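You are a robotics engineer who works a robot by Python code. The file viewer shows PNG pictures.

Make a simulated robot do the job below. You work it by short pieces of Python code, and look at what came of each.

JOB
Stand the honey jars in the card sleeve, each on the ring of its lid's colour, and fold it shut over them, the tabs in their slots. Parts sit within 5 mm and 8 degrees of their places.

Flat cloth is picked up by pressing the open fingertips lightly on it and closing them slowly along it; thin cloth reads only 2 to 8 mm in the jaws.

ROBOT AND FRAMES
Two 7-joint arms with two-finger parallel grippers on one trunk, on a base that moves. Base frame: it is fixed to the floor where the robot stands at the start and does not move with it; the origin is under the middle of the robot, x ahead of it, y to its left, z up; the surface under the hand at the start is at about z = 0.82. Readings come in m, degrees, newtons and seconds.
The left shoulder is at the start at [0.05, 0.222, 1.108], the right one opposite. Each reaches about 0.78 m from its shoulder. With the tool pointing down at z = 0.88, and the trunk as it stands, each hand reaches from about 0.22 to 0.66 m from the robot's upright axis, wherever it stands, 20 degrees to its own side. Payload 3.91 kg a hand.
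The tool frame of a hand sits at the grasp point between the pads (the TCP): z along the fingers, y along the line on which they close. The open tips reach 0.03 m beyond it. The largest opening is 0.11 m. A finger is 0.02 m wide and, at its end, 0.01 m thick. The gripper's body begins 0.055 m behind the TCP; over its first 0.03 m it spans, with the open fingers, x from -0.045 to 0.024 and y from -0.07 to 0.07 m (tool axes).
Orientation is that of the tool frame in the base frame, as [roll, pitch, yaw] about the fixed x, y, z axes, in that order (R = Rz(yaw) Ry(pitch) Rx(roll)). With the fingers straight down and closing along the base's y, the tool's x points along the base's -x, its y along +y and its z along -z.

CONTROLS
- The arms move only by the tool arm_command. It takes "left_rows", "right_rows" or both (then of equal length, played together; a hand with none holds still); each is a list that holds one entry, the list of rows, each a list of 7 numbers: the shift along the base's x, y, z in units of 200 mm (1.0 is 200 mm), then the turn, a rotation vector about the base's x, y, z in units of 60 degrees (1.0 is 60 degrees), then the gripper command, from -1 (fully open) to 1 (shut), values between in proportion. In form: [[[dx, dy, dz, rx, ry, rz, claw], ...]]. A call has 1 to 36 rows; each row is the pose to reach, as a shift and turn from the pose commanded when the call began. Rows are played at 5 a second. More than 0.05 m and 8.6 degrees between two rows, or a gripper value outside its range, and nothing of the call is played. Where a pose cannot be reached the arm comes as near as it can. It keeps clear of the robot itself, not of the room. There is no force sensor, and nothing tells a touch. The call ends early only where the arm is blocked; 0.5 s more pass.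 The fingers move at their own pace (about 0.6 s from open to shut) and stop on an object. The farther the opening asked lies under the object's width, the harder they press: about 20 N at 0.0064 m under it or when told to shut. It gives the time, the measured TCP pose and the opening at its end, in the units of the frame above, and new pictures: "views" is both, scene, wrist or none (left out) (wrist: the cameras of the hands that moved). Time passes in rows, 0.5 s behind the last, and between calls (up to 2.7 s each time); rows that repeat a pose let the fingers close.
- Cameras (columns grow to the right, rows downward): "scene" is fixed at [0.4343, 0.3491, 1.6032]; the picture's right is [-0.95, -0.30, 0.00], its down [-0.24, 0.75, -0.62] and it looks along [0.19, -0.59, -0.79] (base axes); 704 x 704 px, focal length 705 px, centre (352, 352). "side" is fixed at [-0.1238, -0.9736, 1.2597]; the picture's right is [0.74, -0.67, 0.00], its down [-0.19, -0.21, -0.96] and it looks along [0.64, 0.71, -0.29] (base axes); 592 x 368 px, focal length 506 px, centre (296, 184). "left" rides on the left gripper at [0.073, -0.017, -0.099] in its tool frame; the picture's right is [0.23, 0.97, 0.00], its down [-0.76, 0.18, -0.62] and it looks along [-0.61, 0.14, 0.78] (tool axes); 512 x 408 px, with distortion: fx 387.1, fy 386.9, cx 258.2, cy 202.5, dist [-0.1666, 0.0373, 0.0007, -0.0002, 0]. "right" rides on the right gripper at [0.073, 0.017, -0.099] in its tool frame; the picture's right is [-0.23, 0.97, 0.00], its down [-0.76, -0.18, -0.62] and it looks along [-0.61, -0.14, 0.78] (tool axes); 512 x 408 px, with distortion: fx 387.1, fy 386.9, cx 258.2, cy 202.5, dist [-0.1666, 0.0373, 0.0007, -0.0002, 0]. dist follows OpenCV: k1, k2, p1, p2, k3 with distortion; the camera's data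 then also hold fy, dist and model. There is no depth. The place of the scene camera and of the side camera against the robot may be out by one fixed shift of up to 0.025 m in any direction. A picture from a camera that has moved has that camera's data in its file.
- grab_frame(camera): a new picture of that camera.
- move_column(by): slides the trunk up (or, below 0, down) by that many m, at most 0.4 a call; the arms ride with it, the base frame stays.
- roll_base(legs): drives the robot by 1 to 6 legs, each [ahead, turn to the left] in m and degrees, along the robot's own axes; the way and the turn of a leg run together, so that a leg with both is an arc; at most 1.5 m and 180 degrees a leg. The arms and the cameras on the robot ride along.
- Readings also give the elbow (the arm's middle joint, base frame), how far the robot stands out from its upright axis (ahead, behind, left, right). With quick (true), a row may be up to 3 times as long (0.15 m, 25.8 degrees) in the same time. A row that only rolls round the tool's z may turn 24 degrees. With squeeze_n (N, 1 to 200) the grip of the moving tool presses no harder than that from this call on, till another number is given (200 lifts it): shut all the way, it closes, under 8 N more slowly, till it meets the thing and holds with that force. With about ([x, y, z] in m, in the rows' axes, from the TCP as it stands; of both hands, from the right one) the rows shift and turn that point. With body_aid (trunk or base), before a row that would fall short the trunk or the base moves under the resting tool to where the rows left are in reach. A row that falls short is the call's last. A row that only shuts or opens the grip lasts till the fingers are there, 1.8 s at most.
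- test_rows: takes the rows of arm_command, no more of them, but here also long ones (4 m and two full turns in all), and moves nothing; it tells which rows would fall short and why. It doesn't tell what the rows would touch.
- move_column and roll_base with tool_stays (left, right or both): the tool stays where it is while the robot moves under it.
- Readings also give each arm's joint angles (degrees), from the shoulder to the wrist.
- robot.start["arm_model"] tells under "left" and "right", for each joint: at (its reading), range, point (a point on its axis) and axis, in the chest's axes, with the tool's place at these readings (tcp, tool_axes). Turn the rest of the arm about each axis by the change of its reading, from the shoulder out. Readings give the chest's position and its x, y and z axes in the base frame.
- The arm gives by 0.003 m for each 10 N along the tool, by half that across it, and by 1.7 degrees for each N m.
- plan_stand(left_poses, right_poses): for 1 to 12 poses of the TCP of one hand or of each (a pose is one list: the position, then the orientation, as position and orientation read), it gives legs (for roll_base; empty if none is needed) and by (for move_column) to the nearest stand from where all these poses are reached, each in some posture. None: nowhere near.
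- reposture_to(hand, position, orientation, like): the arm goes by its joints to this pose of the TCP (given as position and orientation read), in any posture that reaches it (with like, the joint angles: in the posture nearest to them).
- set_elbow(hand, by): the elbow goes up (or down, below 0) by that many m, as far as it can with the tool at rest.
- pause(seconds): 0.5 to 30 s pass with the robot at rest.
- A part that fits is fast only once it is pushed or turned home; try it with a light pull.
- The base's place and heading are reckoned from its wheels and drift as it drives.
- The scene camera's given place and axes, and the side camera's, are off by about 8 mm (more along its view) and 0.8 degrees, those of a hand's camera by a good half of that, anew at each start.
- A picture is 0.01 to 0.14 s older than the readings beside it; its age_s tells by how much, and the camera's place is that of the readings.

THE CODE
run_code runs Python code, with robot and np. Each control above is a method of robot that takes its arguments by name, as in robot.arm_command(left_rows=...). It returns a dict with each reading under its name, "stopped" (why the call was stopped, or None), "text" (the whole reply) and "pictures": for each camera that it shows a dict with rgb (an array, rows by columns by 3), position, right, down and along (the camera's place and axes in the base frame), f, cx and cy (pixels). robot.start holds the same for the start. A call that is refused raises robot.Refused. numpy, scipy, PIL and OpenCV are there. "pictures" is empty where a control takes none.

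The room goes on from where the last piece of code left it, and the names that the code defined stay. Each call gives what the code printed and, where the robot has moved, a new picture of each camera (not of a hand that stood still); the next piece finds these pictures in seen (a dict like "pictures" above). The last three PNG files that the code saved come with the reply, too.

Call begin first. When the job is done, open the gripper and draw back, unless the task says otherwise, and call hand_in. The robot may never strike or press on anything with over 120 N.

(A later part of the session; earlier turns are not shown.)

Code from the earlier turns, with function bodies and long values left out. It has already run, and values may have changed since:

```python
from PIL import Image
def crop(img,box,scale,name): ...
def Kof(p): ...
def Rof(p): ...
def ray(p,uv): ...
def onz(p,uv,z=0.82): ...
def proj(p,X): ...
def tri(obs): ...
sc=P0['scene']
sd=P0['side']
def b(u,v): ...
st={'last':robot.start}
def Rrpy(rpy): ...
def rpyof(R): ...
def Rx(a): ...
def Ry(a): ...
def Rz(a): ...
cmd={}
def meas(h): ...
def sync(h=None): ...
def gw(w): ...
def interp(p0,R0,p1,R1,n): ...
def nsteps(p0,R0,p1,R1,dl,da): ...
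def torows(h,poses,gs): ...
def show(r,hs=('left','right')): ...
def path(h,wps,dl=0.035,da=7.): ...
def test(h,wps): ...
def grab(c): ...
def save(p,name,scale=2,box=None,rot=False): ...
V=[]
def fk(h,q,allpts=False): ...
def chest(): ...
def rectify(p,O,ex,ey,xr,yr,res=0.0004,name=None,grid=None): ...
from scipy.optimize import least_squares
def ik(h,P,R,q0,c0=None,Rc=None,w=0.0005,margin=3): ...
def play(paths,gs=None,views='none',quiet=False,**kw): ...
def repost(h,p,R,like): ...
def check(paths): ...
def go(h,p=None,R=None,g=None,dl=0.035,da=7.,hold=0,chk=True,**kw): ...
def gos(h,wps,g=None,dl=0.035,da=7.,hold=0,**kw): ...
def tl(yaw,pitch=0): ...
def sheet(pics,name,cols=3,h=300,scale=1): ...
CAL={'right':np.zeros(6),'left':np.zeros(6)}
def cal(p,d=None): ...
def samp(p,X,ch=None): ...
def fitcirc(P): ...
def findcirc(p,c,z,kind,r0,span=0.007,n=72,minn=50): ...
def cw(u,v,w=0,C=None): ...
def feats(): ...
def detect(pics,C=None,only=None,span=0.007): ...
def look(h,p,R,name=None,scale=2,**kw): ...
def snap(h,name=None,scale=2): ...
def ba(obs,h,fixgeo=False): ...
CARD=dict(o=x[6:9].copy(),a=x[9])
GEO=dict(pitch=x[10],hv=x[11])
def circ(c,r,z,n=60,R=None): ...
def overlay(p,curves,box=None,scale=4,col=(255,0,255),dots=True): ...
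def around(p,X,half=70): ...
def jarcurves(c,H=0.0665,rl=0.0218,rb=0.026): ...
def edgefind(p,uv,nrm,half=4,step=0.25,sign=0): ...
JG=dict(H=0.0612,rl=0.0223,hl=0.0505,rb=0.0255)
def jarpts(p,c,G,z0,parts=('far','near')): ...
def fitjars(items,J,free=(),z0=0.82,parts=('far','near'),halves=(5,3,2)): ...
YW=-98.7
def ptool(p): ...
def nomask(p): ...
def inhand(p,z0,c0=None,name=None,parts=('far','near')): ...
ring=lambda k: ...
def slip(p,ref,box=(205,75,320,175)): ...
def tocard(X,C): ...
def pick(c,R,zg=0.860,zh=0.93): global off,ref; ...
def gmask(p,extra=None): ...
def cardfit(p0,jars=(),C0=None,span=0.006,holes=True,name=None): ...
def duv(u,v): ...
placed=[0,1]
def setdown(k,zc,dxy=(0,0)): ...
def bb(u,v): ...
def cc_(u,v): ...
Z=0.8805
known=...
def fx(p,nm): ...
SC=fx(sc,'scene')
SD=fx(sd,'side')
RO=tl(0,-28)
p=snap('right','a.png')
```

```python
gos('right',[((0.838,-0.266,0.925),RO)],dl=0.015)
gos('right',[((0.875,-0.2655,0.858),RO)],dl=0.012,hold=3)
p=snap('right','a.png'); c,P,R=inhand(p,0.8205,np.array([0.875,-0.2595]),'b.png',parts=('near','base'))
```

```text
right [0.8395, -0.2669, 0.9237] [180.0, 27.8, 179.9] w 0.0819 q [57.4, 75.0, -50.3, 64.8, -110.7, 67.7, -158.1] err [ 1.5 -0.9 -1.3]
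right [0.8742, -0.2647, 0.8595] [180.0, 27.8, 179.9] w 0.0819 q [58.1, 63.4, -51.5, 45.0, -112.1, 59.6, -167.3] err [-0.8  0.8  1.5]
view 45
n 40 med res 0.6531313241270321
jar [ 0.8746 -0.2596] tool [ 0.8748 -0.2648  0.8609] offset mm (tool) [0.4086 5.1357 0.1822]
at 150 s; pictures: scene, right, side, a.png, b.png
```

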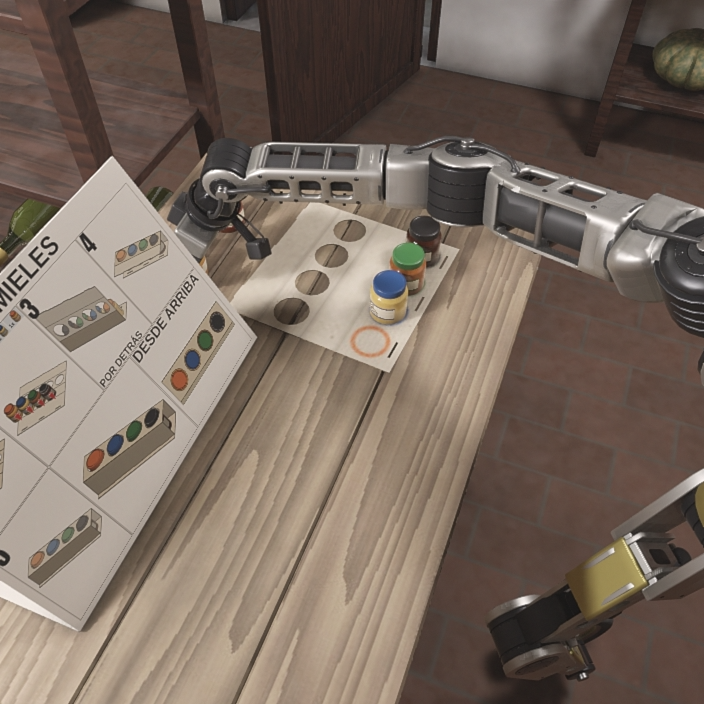

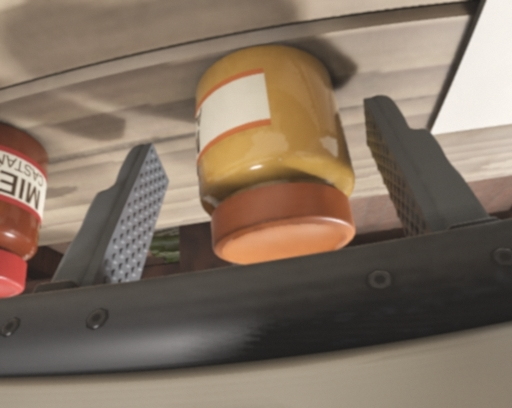

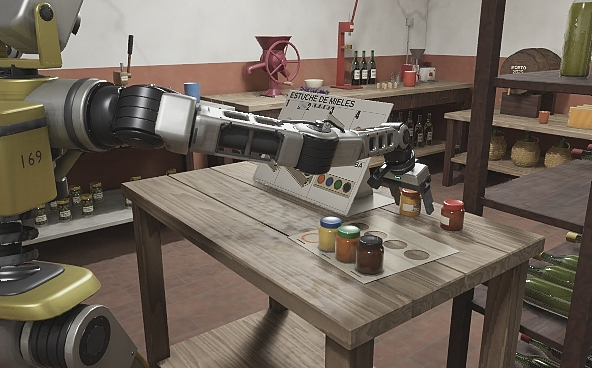

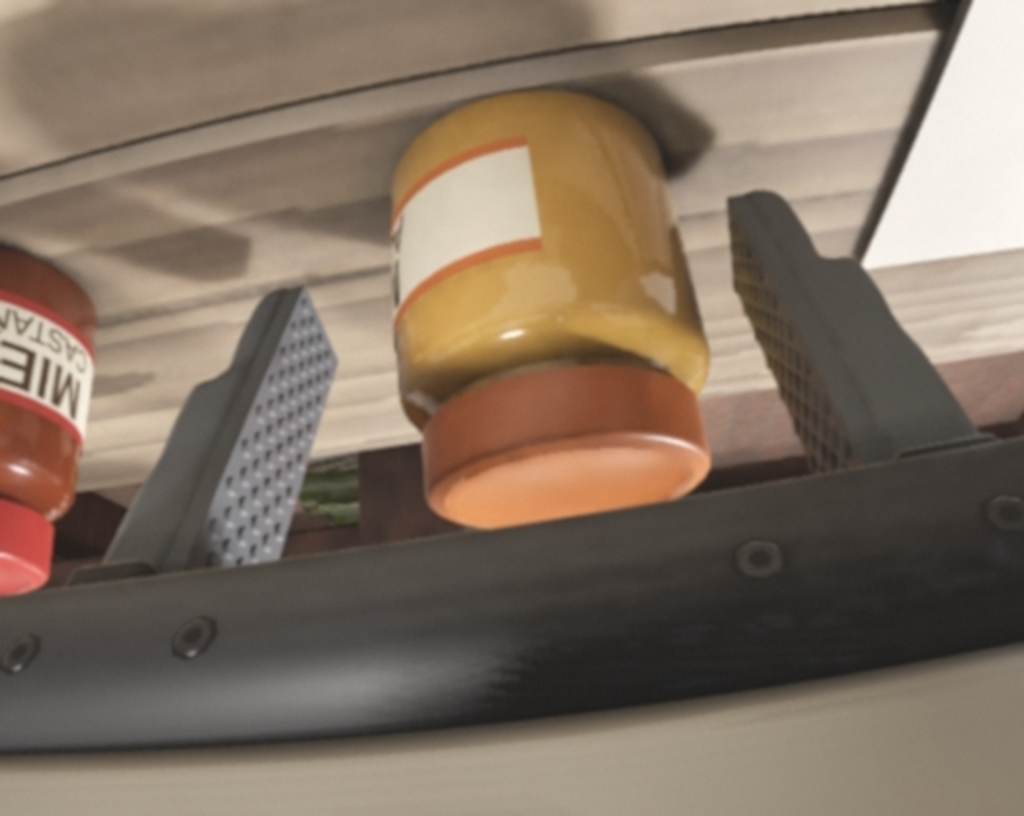

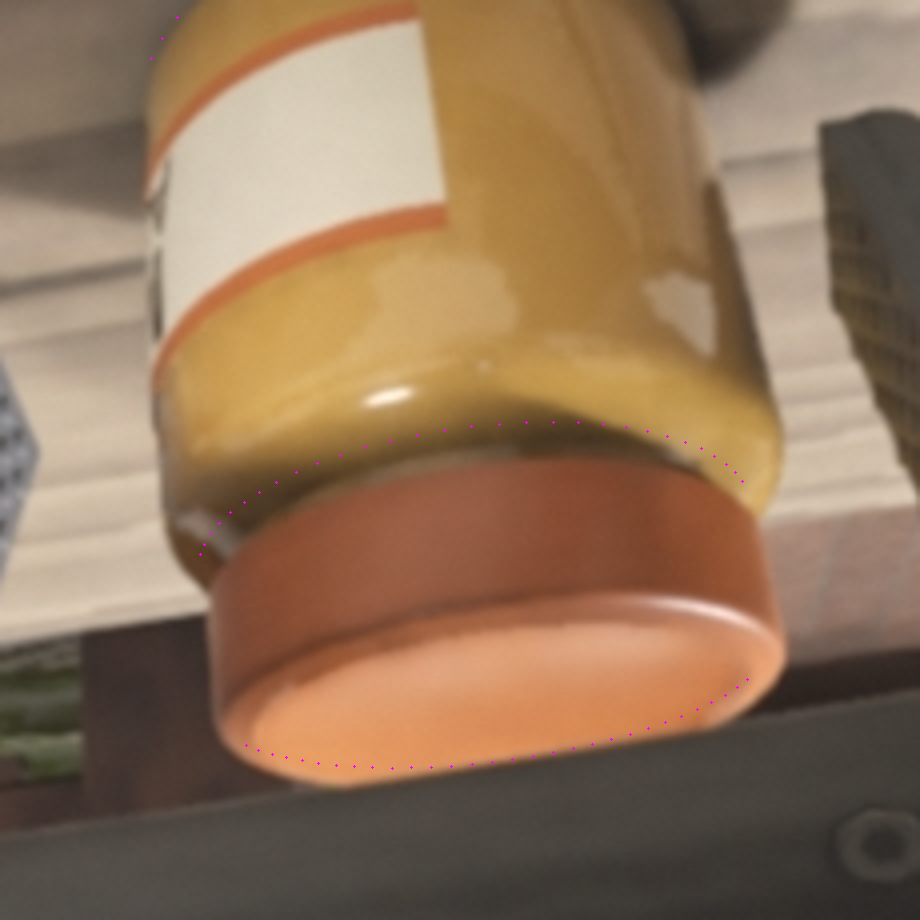

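```python
go('right',cmd['right'][0]+[0,0.003,-0.001],hold=1,quiet=True)
go('right',g=gw(0.06),hold=2,quiet=True)
go('right',g=1.,hold=5)
ref=snap('right','b.png'); Pg,Rg=ptool(ref); print(Pg); zg=cmd['right'][0][2]
go('right',cmd['right'][0]+[0,0,0.004],dl=0.002,hold=2,quiet=True)
assert slip(snap('right'),ref)<3
go('right',cmd['right'][0]+[-0.005,-0.003,0.012],dl=0.004,hold=2)
assert slip(snap('right'),ref)<3 and st['last']['right_gripper_width']>0.048
gos('right',[((0.78,-0.29,0.885),RO),((0.71,-0.30,0.895),tl(-20,-28)),((0.675,-0.265,0.895),tl(-75,-28)),((0.65,-0.225,0.885),tl(YW,-28))],dl=0.02,da=6)
p=snap('right'); assert slip(p,ref)<3
gos('right',[((*ring(3)[:2]+duv(0.006,0),0.875),None),((*ring(3)[:2],0.864),None)],dl=0.012,hold=4)
p=snap('right','a.png'); print(ptool(p)[0],ring(3),zg)
```

```text
right [0.8745, -0.2622, 0.8583] [179.9, 28.0, 179.9] w 0.0507 q [57.9, 63.3, -51.6, 45.3, -112.3, 59.2, -166.8] err [-0.5  0.3  1.3]
view 46
[ 0.8747 -0.2621  0.8582]
view 47
slip px 0 0 0.993
right [0.8704, -0.2651, 0.8747] [179.9, 28.0, 179.9] w 0.0507 q [58.0, 65.8, -51.4, 49.3, -112.1, 61.1, -165.1] err [0.4 0.4 1.7]
view 48
slip px 0 0 0.968
right [0.6486, -0.2253, 0.8868] [179.9, 28.1, 81.5] w 0.0507 q [44.3, 74.0, -46.7, 96.5, -116.3, 114.0, -33.1] err [-1.4 -0.3  1.8]
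view 49
slip px 1 -1 0.648
right [0.5854, -0.2159, 0.866] [180.0, 28.1, 81.1] w 0.0507 q [36.6, 80.1, -47.8, 111.4, -110.7, 109.5, -19.8] err [0.1495 1.2203 2.    ]
view 50
[ 0.5848 -0.217   0.8657] [ 0.5853 -0.2171  0.8216] 0.857
at 163 s; pictures: scene, right, side, b.png, a.png
```

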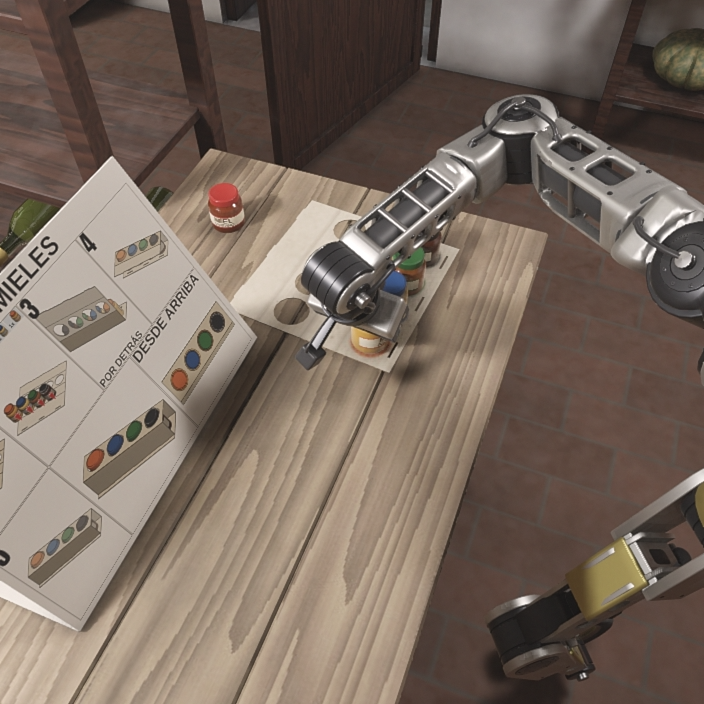

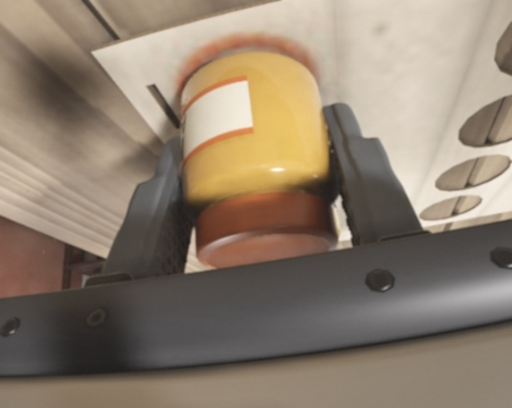

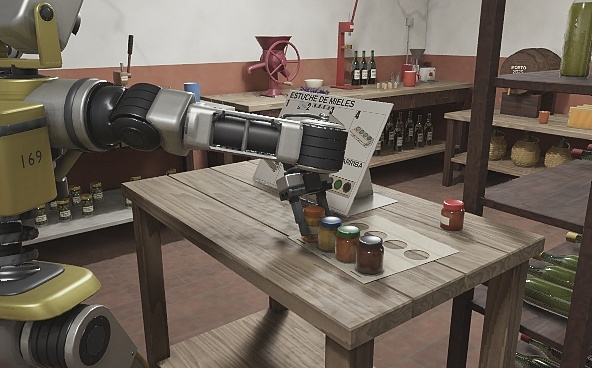

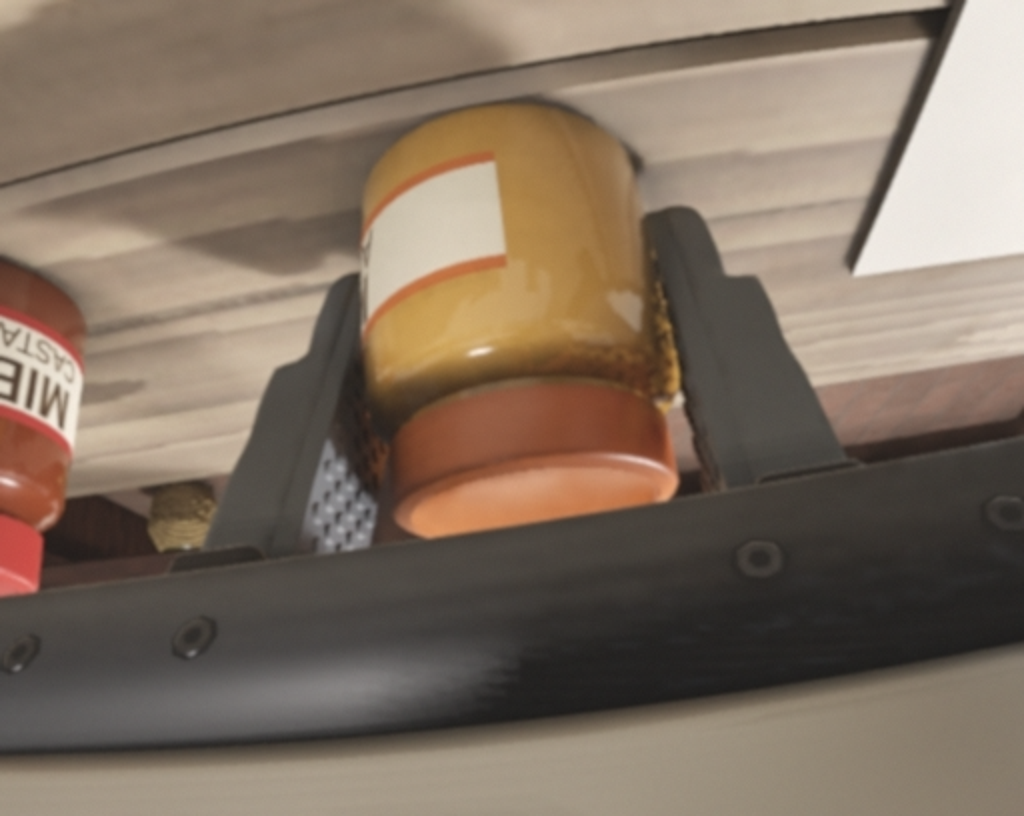

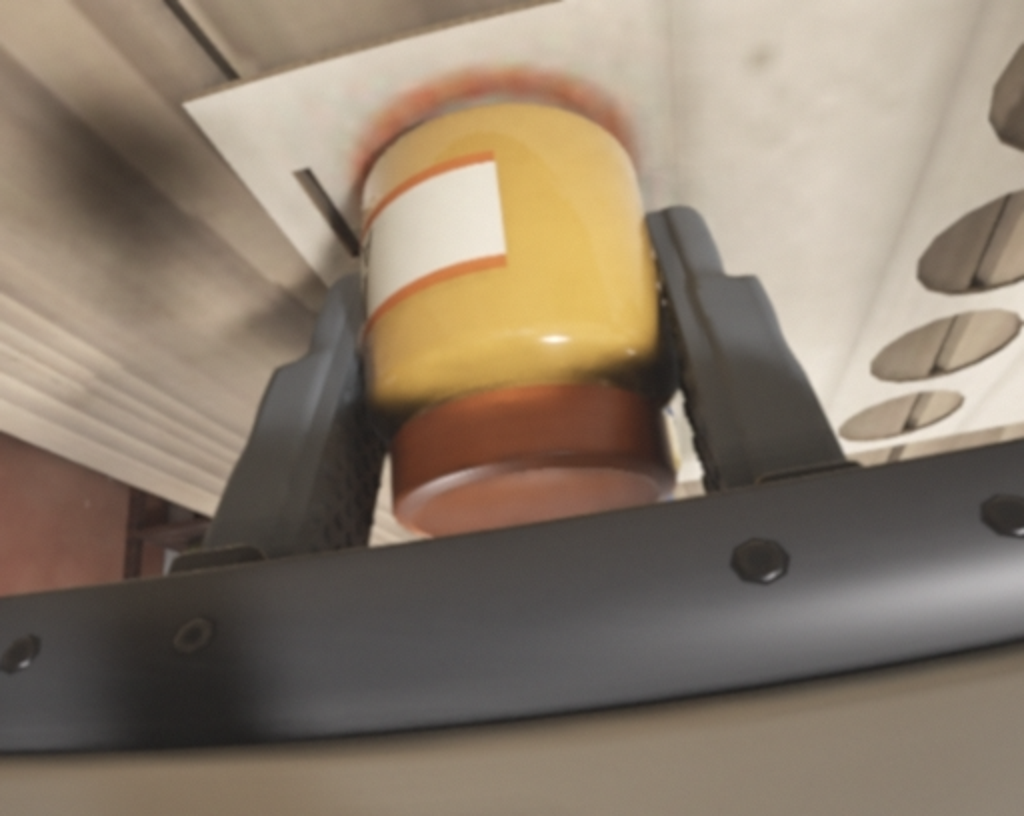

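```python
go('right',np.r_[cmd['right'][0][:2]+[0.0002,-0.0003],0.8575],dl=0.002,hold=3)
pl=snap('right')
go('right',g=gw(0.056),hold=3,quiet=True); go('right',g=gw(0.08),hold=2,quiet=True)
go('right',cmd['right'][0]+[0,0.01,0.08],dl=0.02,quiet=True)
go('right',g=-1.,quiet=True)
n3=len(V)
look('right',(0.62,-0.21,0.98),tl(YW,8))
look('right',(0.58,-0.27,0.99),tl(-9,8))
look('right',(0.57,-0.35,0.99),tl(-9,8))
look('right',(0.62,-0.32,0.99),tl(-189,0))
sheet(V[n3:],'a.png',cols=2,scale=1.5)
```

```text
right [0.5835, -0.2164, 0.8608] [180.0, 28.1, 81.1] w 0.0507 q [36.0, 80.1, -48.1, 111.3, -111.0, 108.6, -19.7] err [-1.9505  1.0203  3.3   ]
view 51
right [0.6189, -0.2106, 0.9821] [179.6, -8.2, 81.2] w 0.11 q [74.1, 98.8, -68.3, 107.6, -81.2, 88.4, -38.0] err [-1.1 -0.6  2.1]
view 52
right [0.5799, -0.2698, 0.9912] [179.7, -8.0, 170.9] w 0.11 q [77.6, 104.3, -70.5, 106.8, -78.8, 101.5, -133.1] err [-0.1  0.2  1.2]
view 53
right [0.5687, -0.3509, 0.9936] [179.6, -8.0, 170.8] w 0.11 q [80.5, 113.0, -74.6, 100.8, -80.5, 102.4, -148.0] err [-1.3 -0.9  3.6]
view 54
right [0.6205, -0.3198, 0.9923] [-179.9, -0.1, -9.2] w 0.11 q [71.7, 106.6, -66.8, 99.1, -84.0, 94.6, 36.5] err [0.5 0.2 2.3]
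view 55
at 182 s; pictures: scene, right, side, a.png
```

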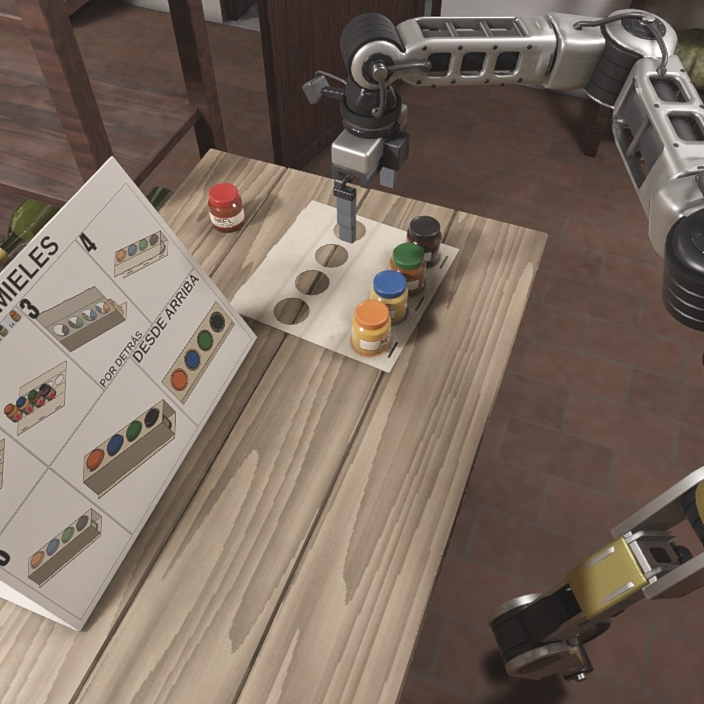

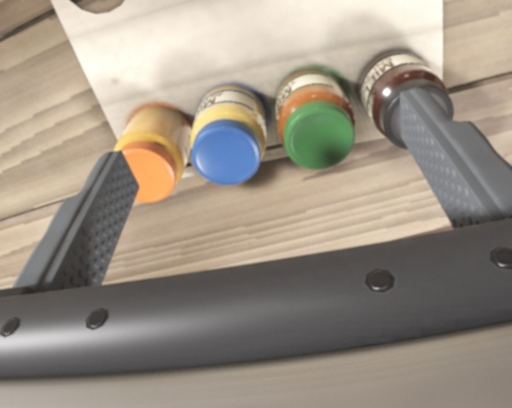

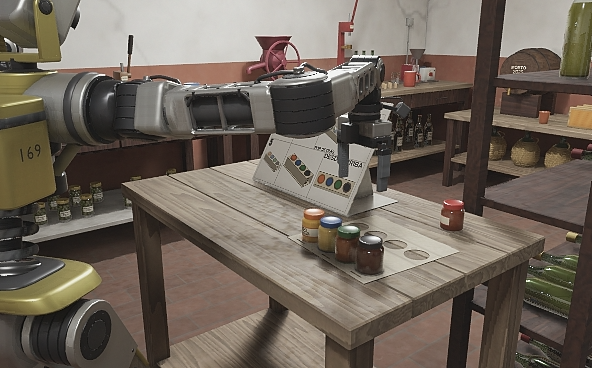

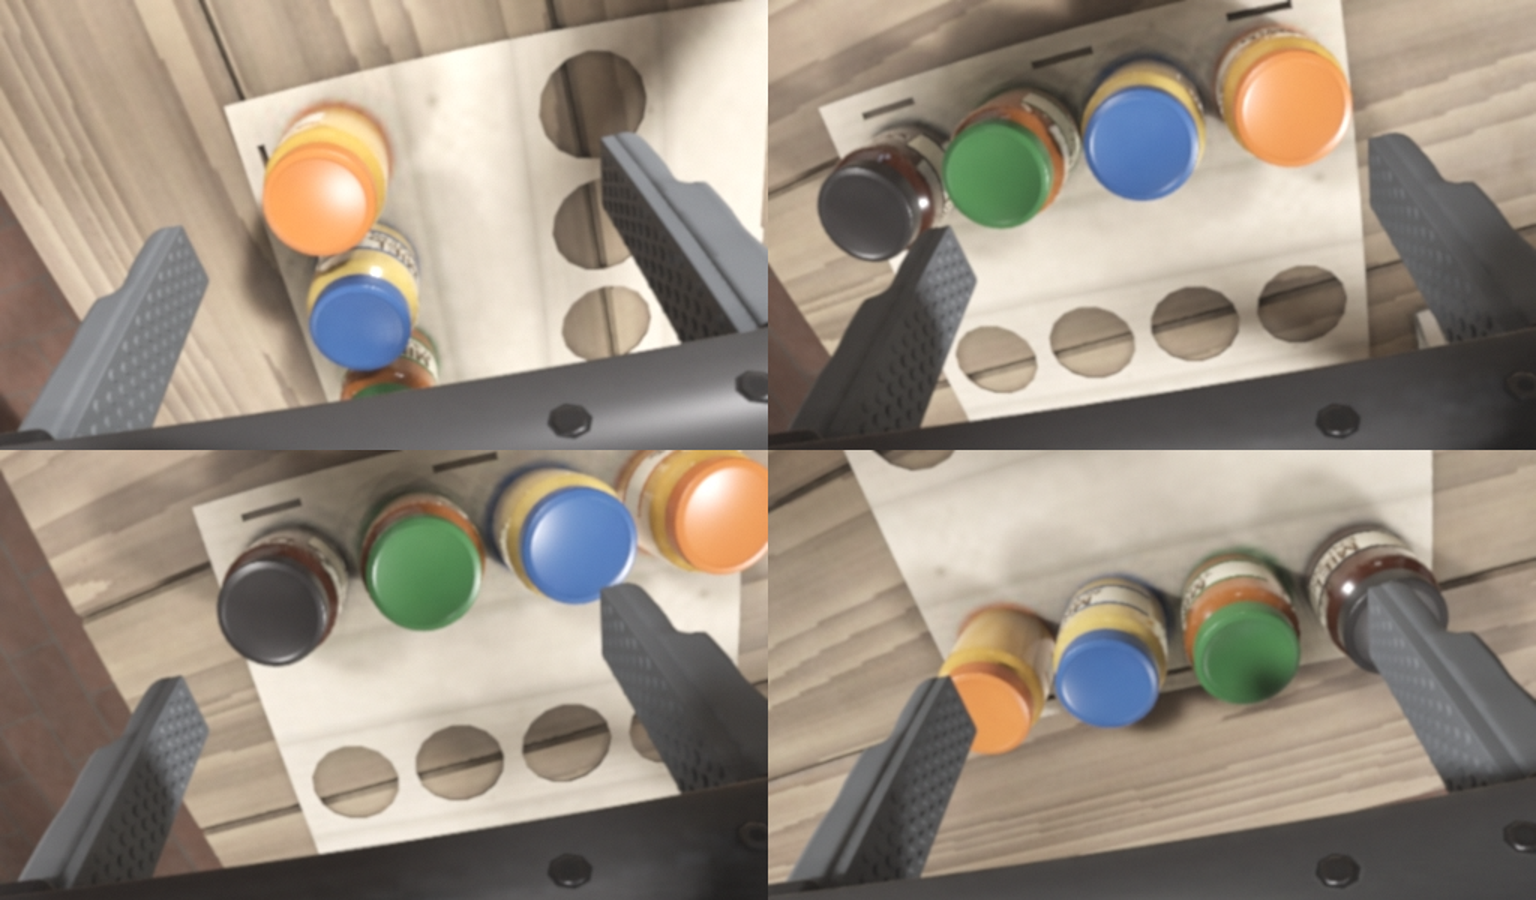

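```python
def seg(a,b_,n):
    a=np.array(a,float);b_=np.array(b_,float);t=np.linspace(0,1,n)[:,None]; d=(b_-a)/np.linalg.norm(b_-a)
    return np.c_[a+(b_-a)*t,np.tile(d,(n,1))]
def flatmodel():
    # rows: u,v,du,dv
    M=[seg((-0.125,-0.0457),(0.125,-0.0457),40),seg((-0.13,-0.04),(-0.13,0.207),40),seg((0.13,-0.04),(0.13,0.207),40),seg((-0.075,0.212),(-0.018,0.212),10),seg((0.018,0.212),(0.075,0.212),10)]
    for u in (-0.0927,0,0.0927):
        M+=[seg((u-0.0147,-0.0345),(u-0.0147,-0.0339),2),seg((u+0.0147,-0.0345),(u+0.0147,-0.0339),2)]
    a=np.arange(32)*2*np.pi/32
    for k in range(4): M.append(np.c_[(k-1.5)*0.0618+0.0254*np.cos(a),0.124+0.0254*np.sin(a),-np.sin(a),np.cos(a)])
    return np.vstack(M)
FM=flatmodel()
def cws(UV,C,w=0):
    R=Rz(C['a']); return C['o']+np.c_[UV[:,1],UV[:,0],np.zeros(len(UV))+w]@R.T
def infront(p,X,lim=1.1):
    c=(X-p['position'])@Rof(p); return (c[:,2]>0.03)&(np.abs(c[:,:2]/c[:,2:]).max(1)<lim)
def register(p0,C,jars,M=None,sp=0.0007,sa=0.002,halves=(5,3,2)):
    M=FM if M is None else M
    p=cal(p0); p['mask']=gmask(p0,jars); X=cws(M[:,:2],C); X2=cws(M[:,:2]+M[:,2:]*1e-4,C)
    k=infront(p,X);X=X[k];X2=X2[k]; x=np.zeros(6)
    for half in halves:
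        q=cal(p,x);uv=proj(q,X);t=proj(q,X2)-uv;t/=np.linalg.norm(t,axis=1)[:,None];n=np.c_[t[:,1],-t[:,0]]
        e,ok=edgefind(q,uv,n,half)
        f=lambda x: np.r_[((proj(cal(p,x),X)-e)*n).sum(1)[ok]/0.6,x[:3]/sp,x[3:]/sa]
        s_=least_squares(f,x,x_scale=0.001,loss='soft_l1');x=s_.x
    print('reg n',ok.sum(),'med',np.median(np.abs(s_.fun[:-6]*0.6)).round(2),x*1000)
    return cal(p,x)
jars=[ring(k) for k in range(4)]
Q=[register(V[i],CARD,jars) for i in range(n3,n3+4)]
for q,i in zip(Q,range(n3,n3+4)): q['mask']=gmask(V[i])
items=[(Q[0],'3'),(Q[0],'2'),(Q[1],'0'),(Q[1],'1'),(Q[1],'2'),(Q[1],'3'),(Q[2],'0'),(Q[2],'1'),(Q[2],'2'),(Q[2],'3'),(Q[3],'1'),(Q[3],'2'),(Q[3],'3')]
C_,G_=fitjars(items,{str(k):ring(k) for k in range(4)},free=('H','rl','hl'),z0=0.8216);print(G_)
for k in range(4): print(k,(tocard(C_[str(k)],CARD)-[(k-1.5)*GEO['pitch'],0])*1000)
ims=[overlay(q,[jarpts(q,C_[k],G_,0.8216)[0] for p,k in items if p is q]+[cws(FM[:,:2],CARD)],(0,0,512,300),1.5) for q in Q]
Image.fromarray(np.vstack([np.hstack(ims[:2]),np.hstack(ims[2:])])).save('a.png')
```

```text
reg n 124 med 0.11 [-0.0636 -0.1181 -0.4771  1.6822 -1.4756 -1.1155]
reg n 189 med 0.14 [-0.6045  0.7414 -0.1032  0.0465 -2.3557 -0.5214]
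reg n 152 med 0.15 [ 1.1453 -0.3423 -0.882   1.6221 -2.4594  1.7602]
reg n 43 med 0.09 [-0.5179 -0.5105 -1.4381  1.7482 -3.7818  1.6873]
n 709 med res 0.18713713595186765
{'H': np.float64(0.06064238557070691), 'rl': np.float64(0.022173777536096822), 'hl': np.float64(0.05031791654474444), 'rb': 0.0255}
0 [1.815  0.7676]
1 [ 2.832  -0.5937]
2 [1.7114 0.7824]
3 [-0.3109 -0.7086]
at 182 s; pictures: a.png
```

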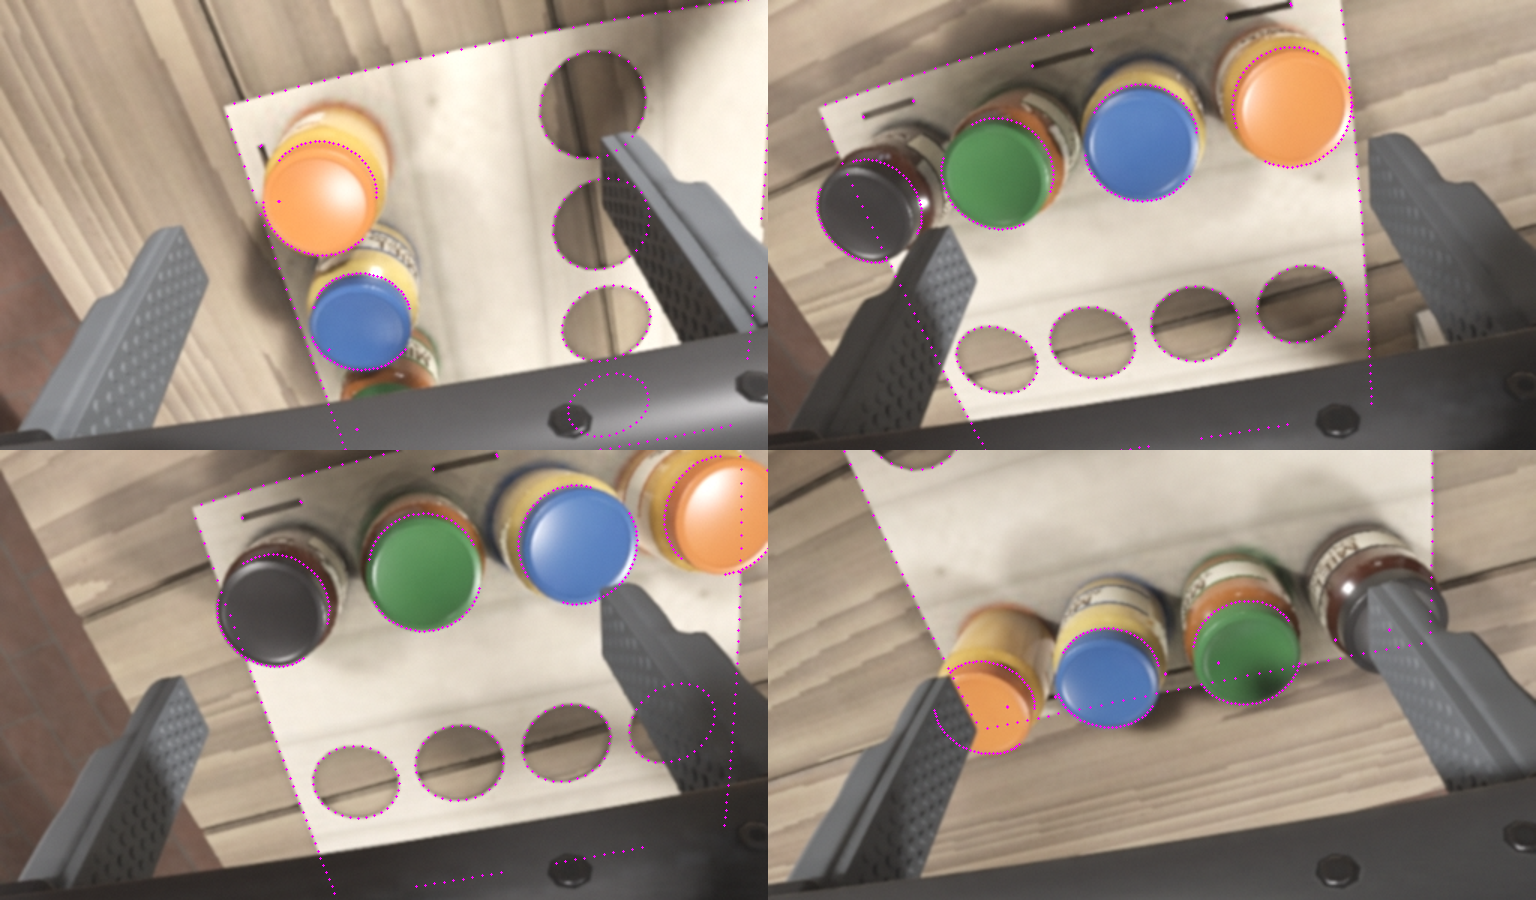

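```python
JG.update(G_)
OFFS={k:(tocard(C_[str(k)],CARD)-[(k-1.5)*GEO['pitch'],0]) for k in range(4)}
def jaroff(p0,k,z0=0.8216):
    q=register(p0,CARD,[ring(j) for j in range(4)],sp=0.001); q['mask']=nomask(p0)['mask']
    C,_=fitjars([(q,'j')],{'j':ring(k)},z0=z0,halves=(8,5,3,2))
    o=tocard(C['j'],CARD)-[(k-1.5)*GEO['pitch'],0]; t=tocard(ptool(dict(cal(q,-CAL['right']),hand='right'))[0],CARD)-[(k-1.5)*GEO['pitch'],0]
    print('jar',k,'off',o*1000,'tool',t*1000); return o,t
def reseat(k):
    c=ring(k)[:2]+duv(*OFFS[k])
    go('right',(*c,0.935),tl(YW),g=gw(0.07),quiet=True)
    go('right',(*c,0.861),dl=0.012,hold=3,quiet=True)
    o,t=jaroff(snap('right'),k)
    go('right',cmd['right'][0]+np.r_[duv(0,(o-t)[1]),0],hold=1,quiet=True)
    go('right',g=gw(0.056),hold=1,quiet=True); go('right',g=1.,hold=4,quiet=True)
    o,t=jaroff(snap('right'),k)
    z=cmd['right'][0][2]
    go('right',cmd['right'][0]+[0,0,0.003],dl=0.002,hold=1,quiet=True)
    go('right',cmd['right'][0]+np.r_[duv(*-o),0],hold=2,quiet=True)
    go('right',np.r_[cmd['right'][0][:2],z-0.0005],dl=0.002,hold=2,quiet=True)
    o,t=jaroff(snap('right'),k)
    go('right',g=gw(0.056),hold=3,quiet=True); go('right',g=gw(0.07),hold=2,quiet=True)
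    o,t=jaroff(snap('right'),k)
    go('right',cmd['right'][0]+[0,0,0.075],dl=0.02)
go('right',(0.57,-0.335,0.96),tl(YW))
reseat(1)
```

```text
right [0.5716, -0.3346, 0.9625] [179.7, -0.2, 81.4] w 0.11 q [74.3, 117.1, -76.1, 109.7, -83.3, 87.1, -54.6] err [1.6 0.4 2.5]
view 56
reg n 18 med 0.21 [-0.2165 -1.1268 -1.9519  1.695  -0.5562 -0.5183]
n 34 med res 0.20386220621390944
jar 1 off [ 2.9397 -0.7812] tool [ 4.3157 -1.2716]
view 57
reg n 18 med 0.38 [-0.0332  0.1009  0.07    0.3614 -0.5698  0.2812]
n 15 med res 0.6764389225050038
jar 1 off [1.561  1.4154] tool [ 5.0621 -0.3408]
view 58
reg n 18 med 0.36 [ 0.0941 -0.1996 -0.1632  0.8087 -0.5556  0.2688]
n 33 med res 0.27344127425958364
jar 1 off [ 1.924  -1.7491] tool [ 3.64   -1.7738]
view 59
reg n 16 med 0.31 [ 0.0586 -0.2198 -0.1913  0.7679 -0.4788  0.0993]
n 33 med res 0.22171055428017222
jar 1 off [ 1.9029 -1.6553] tool [ 3.682  -1.7656]
right [0.5646, -0.3371, 0.9381] [179.8, -0.3, 81.4] w 0.0698 q [76.5, 117.8, -82.7, 111.0, -85.7, 83.1, -54.5] err [-0.6005  0.6515  2.6   ]
at 196 s; pictures: scene, right, side
```

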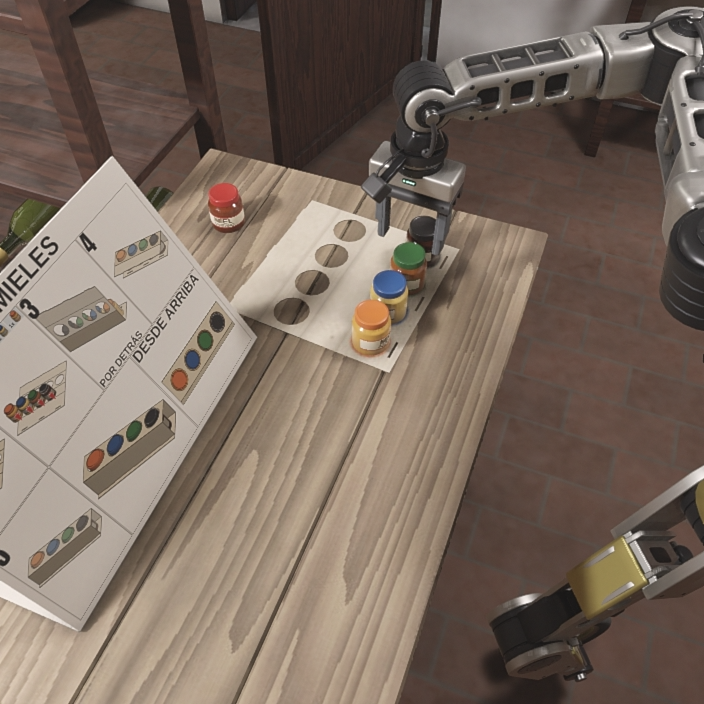

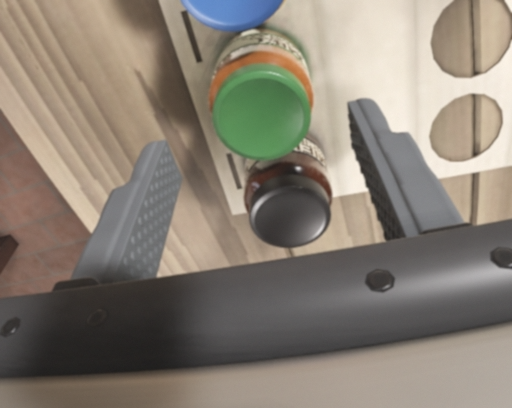

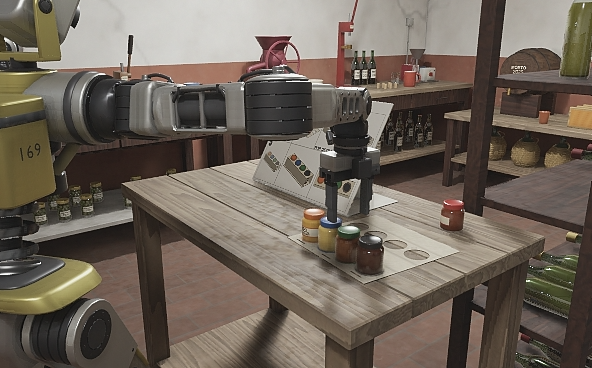

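```python
OFFS[1]=np.array([0.0019,-0.0017])
def reseat(k):
    c=ring(k)[:2]+duv(OFFS[k][0]-0.001,OFFS[k][1]+0.0005)
    go('right',(*c,0.935),tl(YW),g=gw(0.07),quiet=True)
    go('right',(*c,0.861),dl=0.012,hold=3,quiet=True)
    o,t=jaroff(snap('right'),k)
    if np.linalg.norm(o-OFFS[k])>0.0015: print('doubtful fit, using the earlier one'); o=OFFS[k].copy()
    o=np.array([o[0],t[1]])
    go('right',g=gw(0.056),hold=1,quiet=True); go('right',g=1.,hold=4,quiet=True)
    z=cmd['right'][0][2]
    go('right',cmd['right'][0]+[0,0,0.003],dl=0.002,hold=1,quiet=True)
    go('right',cmd['right'][0]+np.r_[duv(-o[0]-0.0004,-o[1]+0.0003),0],hold=2,quiet=True)
    go('right',np.r_[cmd['right'][0][:2],z-0.0005],dl=0.002,hold=2,quiet=True)
    go('right',g=gw(0.056),hold=3,quiet=True); go('right',g=gw(0.07),hold=2,quiet=True)
    o,t=jaroff(snap('right'),k)
    go('right',cmd['right'][0]+[0,0,0.075],dl=0.02,quiet=True)
for k in (1,0,2): reseat(k)
go('right',g=-1.,quiet=True)
n3=len(V)
look('right',(0.61,-0.25,0.98),tl(YW,8))
look('right',(0.58,-0.27,0.99),tl(-9,8))
look('right',(0.57,-0.35,0.99),tl(-9,8))
Q=[register(V[i],CARD,jars) for i in range(n3,n3+3)]
for q,i in zip(Q,range(n3,n3+3)): q['mask']=gmask(V[i])
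items=[(Q[0],'3'),(Q[0],'2'),(Q[1],'0'),(Q[1],'1'),(Q[1],'2'),(Q[1],'3'),(Q[2],'0'),(Q[2],'1'),(Q[2],'2'),(Q[2],'3')]
C_,G_=fitjars(items,{str(k):ring(k) for k in range(4)},z0=0.8216)
for k in range(4): print(k,(tocard(C_[str(k)],CARD)-[(k-1.5)*GEO['pitch'],0])*1000)
```

```text
view 60
reg n 18 med 0.27 [-0.416  -0.7948 -1.8577  1.27   -0.5096 -0.5793]
n 33 med res 0.26273329328892636
jar 1 off [ 1.6025 -1.3814] tool [ 2.9086 -2.4336]
view 61
reg n 21 med 0.29 [ 1.008  -0.1328 -1.0381  1.173  -0.0958  0.1441]
n 34 med res 0.18446425932867327
jar 1 off [-1.1598  1.4199] tool [0.2269 1.2573]
view 62
reg n 20 med 0.23 [ 1.3793 -0.6724 -2.1984  0.3116  0.7604  0.2052]
n 28 med res 0.2758108834419218
jar 0 off [1.8588 0.5084] tool [3.2029 0.2076]
view 63
reg n 20 med 0.18 [-0.4781 -0.995  -0.4839  0.2898 -0.0324 -0.8829]
n 27 med res 0.17559709944422536
jar 0 off [-0.6604  0.973 ] tool [0.7605 0.9703]
view 64
reg n 17 med 0.41 [ 0.059   0.32   -0.212   0.4674 -0.6428  0.393 ]
n 34 med res 0.20583265428298336
jar 2 off [1.8526 0.5841] tool [2.1028 0.5343]
view 65
reg n 18 med 0.37 [ 0.6542 -0.6912 -0.4957  0.9421  0.1603 -0.0613]
n 34 med res 0.2072907616907136
jar 2 off [-0.777   0.2717] tool [-0.4644  0.2536]
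right [0.6098, -0.2486, 0.9841] [179.8, -7.8, 81.4] w 0.1099 q [78.0, 104.5, -72.7, 107.3, -80.1, 88.8, -44.3] err [-0.2  1.4  4.1]
view 66
right [0.5804, -0.2705, 0.9926] [179.7, -7.9, 171.1] w 0.1099 q [76.1, 104.3, -68.5, 106.7, -78.3, 101.9, -133.2] err [ 0.4 -0.5  2.6]
view 67
right [0.5666, -0.3496, 0.9929] [179.7, -8.0, 171.0] w 0.1099 q [78.1, 113.6, -72.5, 101.3, -79.5, 102.0, -147.9] err [-3.4  0.4  2.9]
view 68
reg n 108 med 0.15 [ 0.1872  0.2873  0.0584  0.9131 -2.3252 -0.5056]
reg n 190 med 0.14 [ 0.463   0.3699  0.5346  1.3073 -0.1993 -1.2314]
reg n 154 med 0.16 [ 0.3881 -0.0222 -0.5002  0.8163 -1.788   0.8012]
n 551 med res 0.18700849836412856
0 [-0.5379  1.1639]
1 [-1.3458  1.4756]
2 [-0.6772  0.5225]
3 [-0.3158 -0.8033]
at 236 s; pictures: scene, right, side
```

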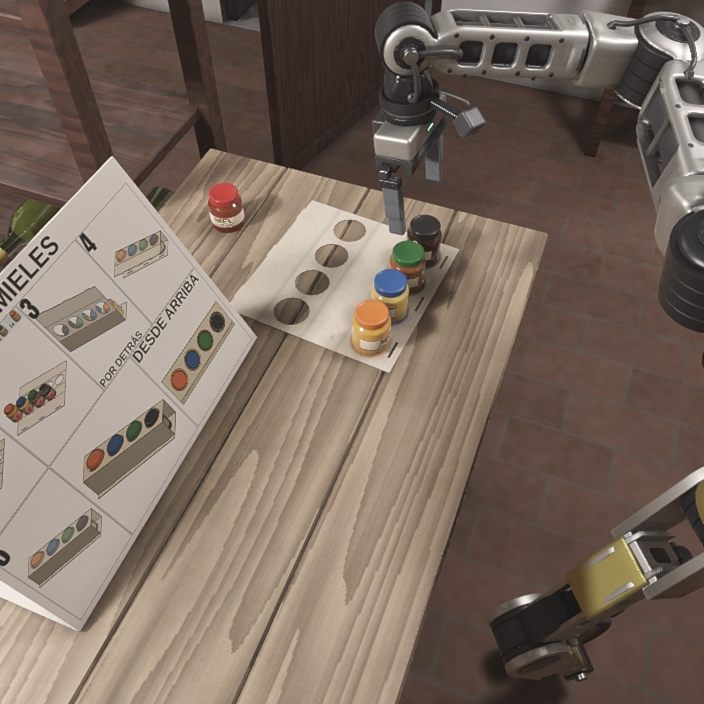

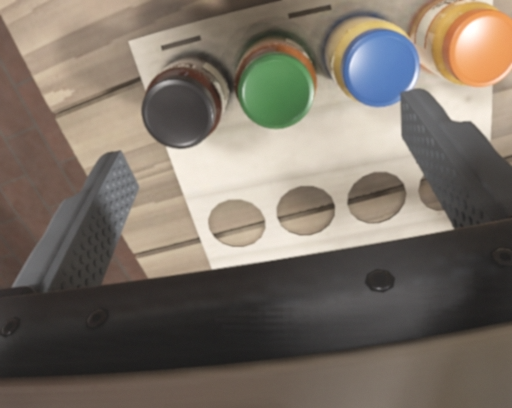

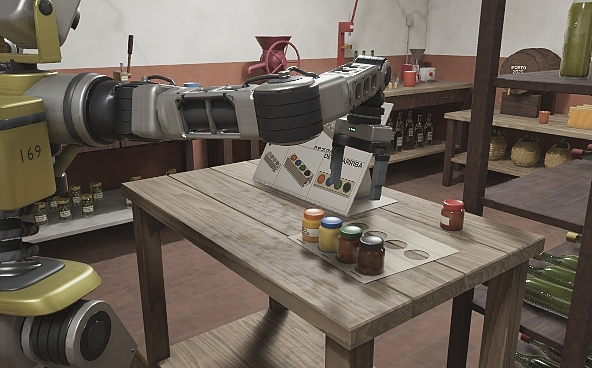

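```python
RW=tl(CARD['a'],0)
web=cw(0,0.124)
go('right',(*web[:2],0.95),RW,g=gw(0.032))
go('right',(*web[:2],0.858),dl=0.015,hold=3)
def toolincard(p0,jars=jars,C=None,sp=0.0015):
    C=C or CARD
    q=register(p0,C,jars,sp=sp); P,R=ptool(dict(cal(q,-CAL[p0['hand']]),hand=p0['hand']))
    print('tool u,v,z',tocard(P,C)*1000,P[2]); return P,R,q
p=snap('right','a.png'); P,R,q=toolincard(p)
Image.fromarray(overlay(q,[cws(FM[:,:2],CARD)],(0,0,512,300),2)).save('b.png')
```

```text
right [0.692, -0.3273, 0.9498] [179.9, -0.1, 171.6] w 0.0317 q [73.7, 93.3, -72.0, 79.0, -89.3, 91.8, -152.0] err [-1.7592  0.219  -0.2   ]
right [0.6923, -0.3263, 0.859] [-180.0, 0.0, 171.6] w 0.0317 q [64.4, 91.4, -80.0, 77.4, -85.9, 74.8, -152.4] err [-1.4592  1.219   1.    ]
view 69
reg n 112 med 0.38 [ 1.2626  0.0982  0.2623  1.2165 -3.5468  0.2165]
tool u,v,z [  2.1841 123.3269] 0.8592129415022621
at 239 s; pictures: scene, right, side, a.png, b.png
```

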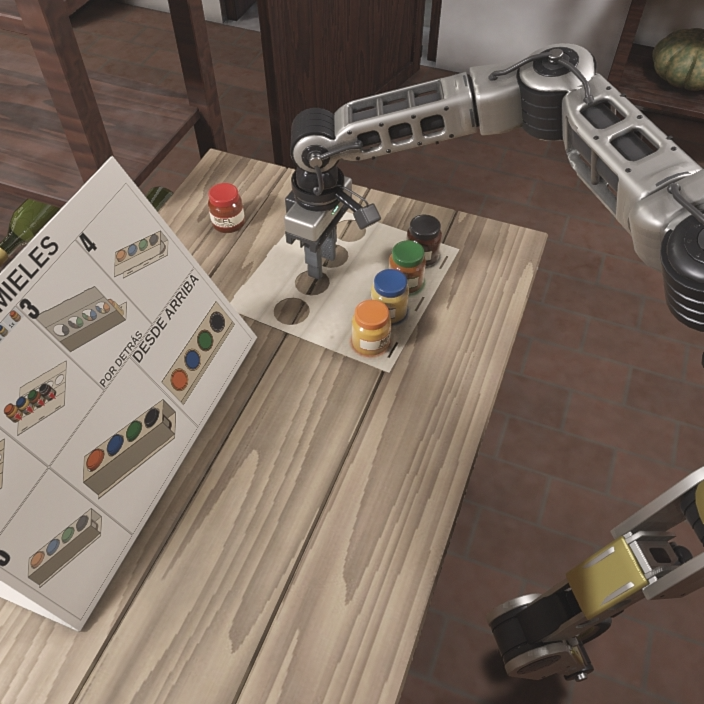

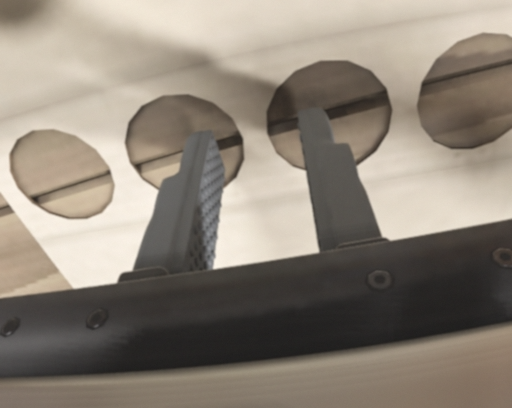

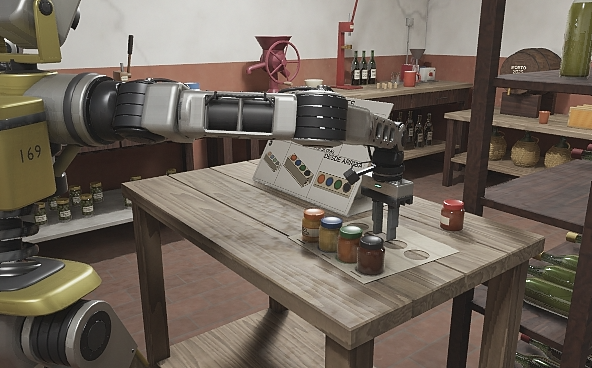

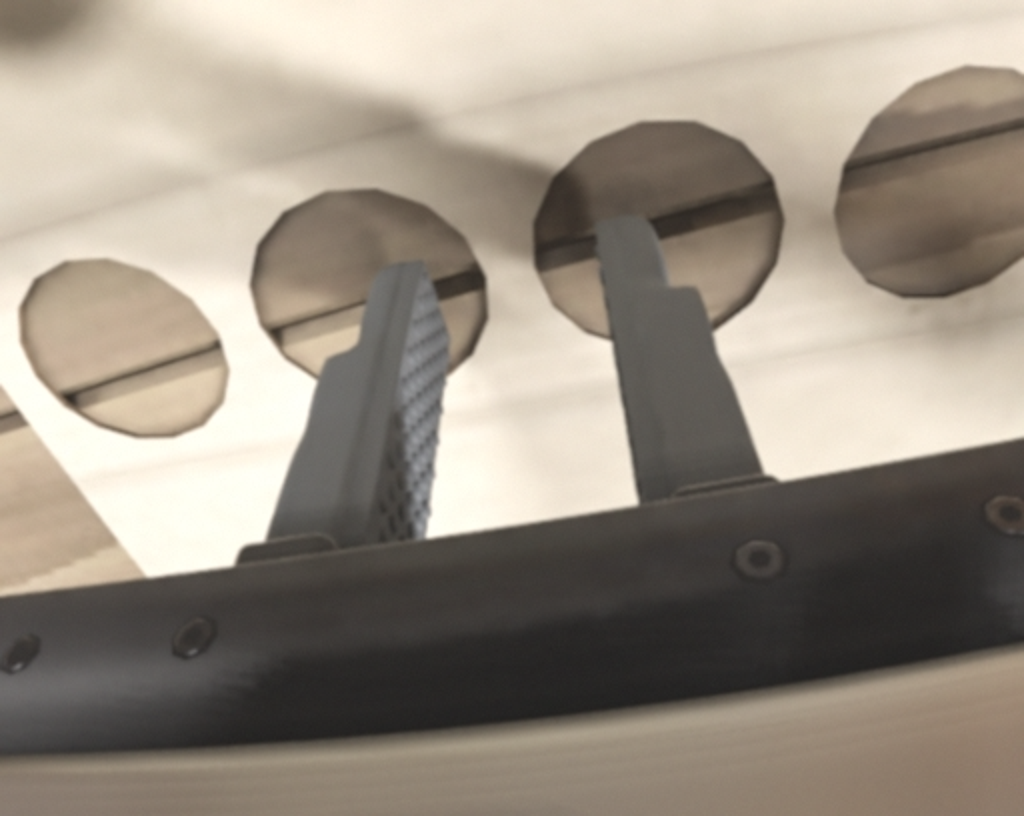

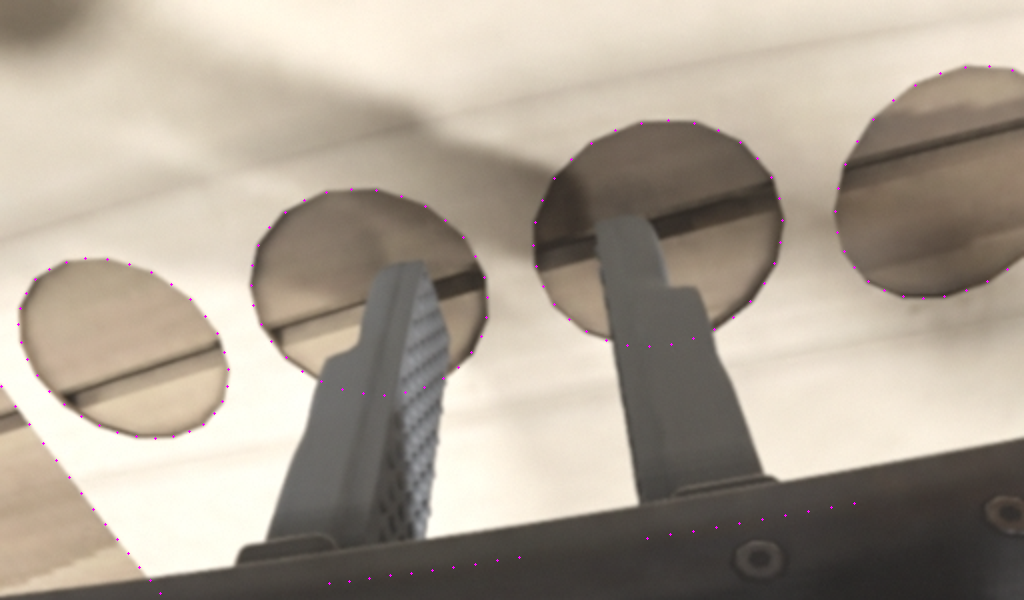

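```python
go('right',cmd['right'][0]+np.r_[duv(-0.002,0.0007),-0.004],g=gw(0.024),hold=2,quiet=True)
for i in range(6):
    p=snap('right'); print('cmd z',cmd['right'][0][2].round(4),'read',st['last']['right_position'][2]); P,R,q=toolincard(p)
    if i<5: go('right',cmd['right'][0]+[0,0,-0.0014],hold=2,quiet=True)
save(p,'a.png',4,box=(130,60,390,220))
```

```text
view 70
cmd z 0.854 read 0.8546
reg n 110 med 0.36 [ 1.0089  0.0776  0.6813  0.9379 -3.5864 -0.6769]
tool u,v,z [ -0.3344 124.5833] 0.8551764842513141
view 71
cmd z 0.8526 read 0.8544
reg n 109 med 0.41 [ 1.1072  0.5019  0.4406  0.3817 -3.5099 -0.3191]
tool u,v,z [ -0.372  124.7648] 0.8538028246804186
view 72
cmd z 0.8512 read 0.8514
reg n 106 med 0.41 [ 0.7172  1.0505  0.6828  0.7289 -2.8928 -1.2435]
tool u,v,z [  0.0251 125.3632] 0.8511769953609912
view 73
cmd z 0.8498 read 0.8501
reg n 105 med 0.42 [ 0.1566 -0.1584  0.9122  0.8933 -3.108  -0.873 ]
tool u,v,z [ -0.1141 125.3584] 0.8501452111973901
view 74
cmd z 0.8484 read 0.8502
reg n 105 med 0.38 [ 0.5659  1.6432  0.7918  0.2581 -3.5138 -1.0352]
tool u,v,z [ -0.2087 124.6793] 0.8495474114422479
view 75
cmd z 0.847 read 0.8502
reg n 105 med 0.39 [ 1.3874  0.482   0.7473  0.9461 -2.4332 -0.2034]
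tool u,v,z [ -0.1982 124.6996] 0.8495092523415078
at 243 s; pictures: scene, right, side, a.png
```

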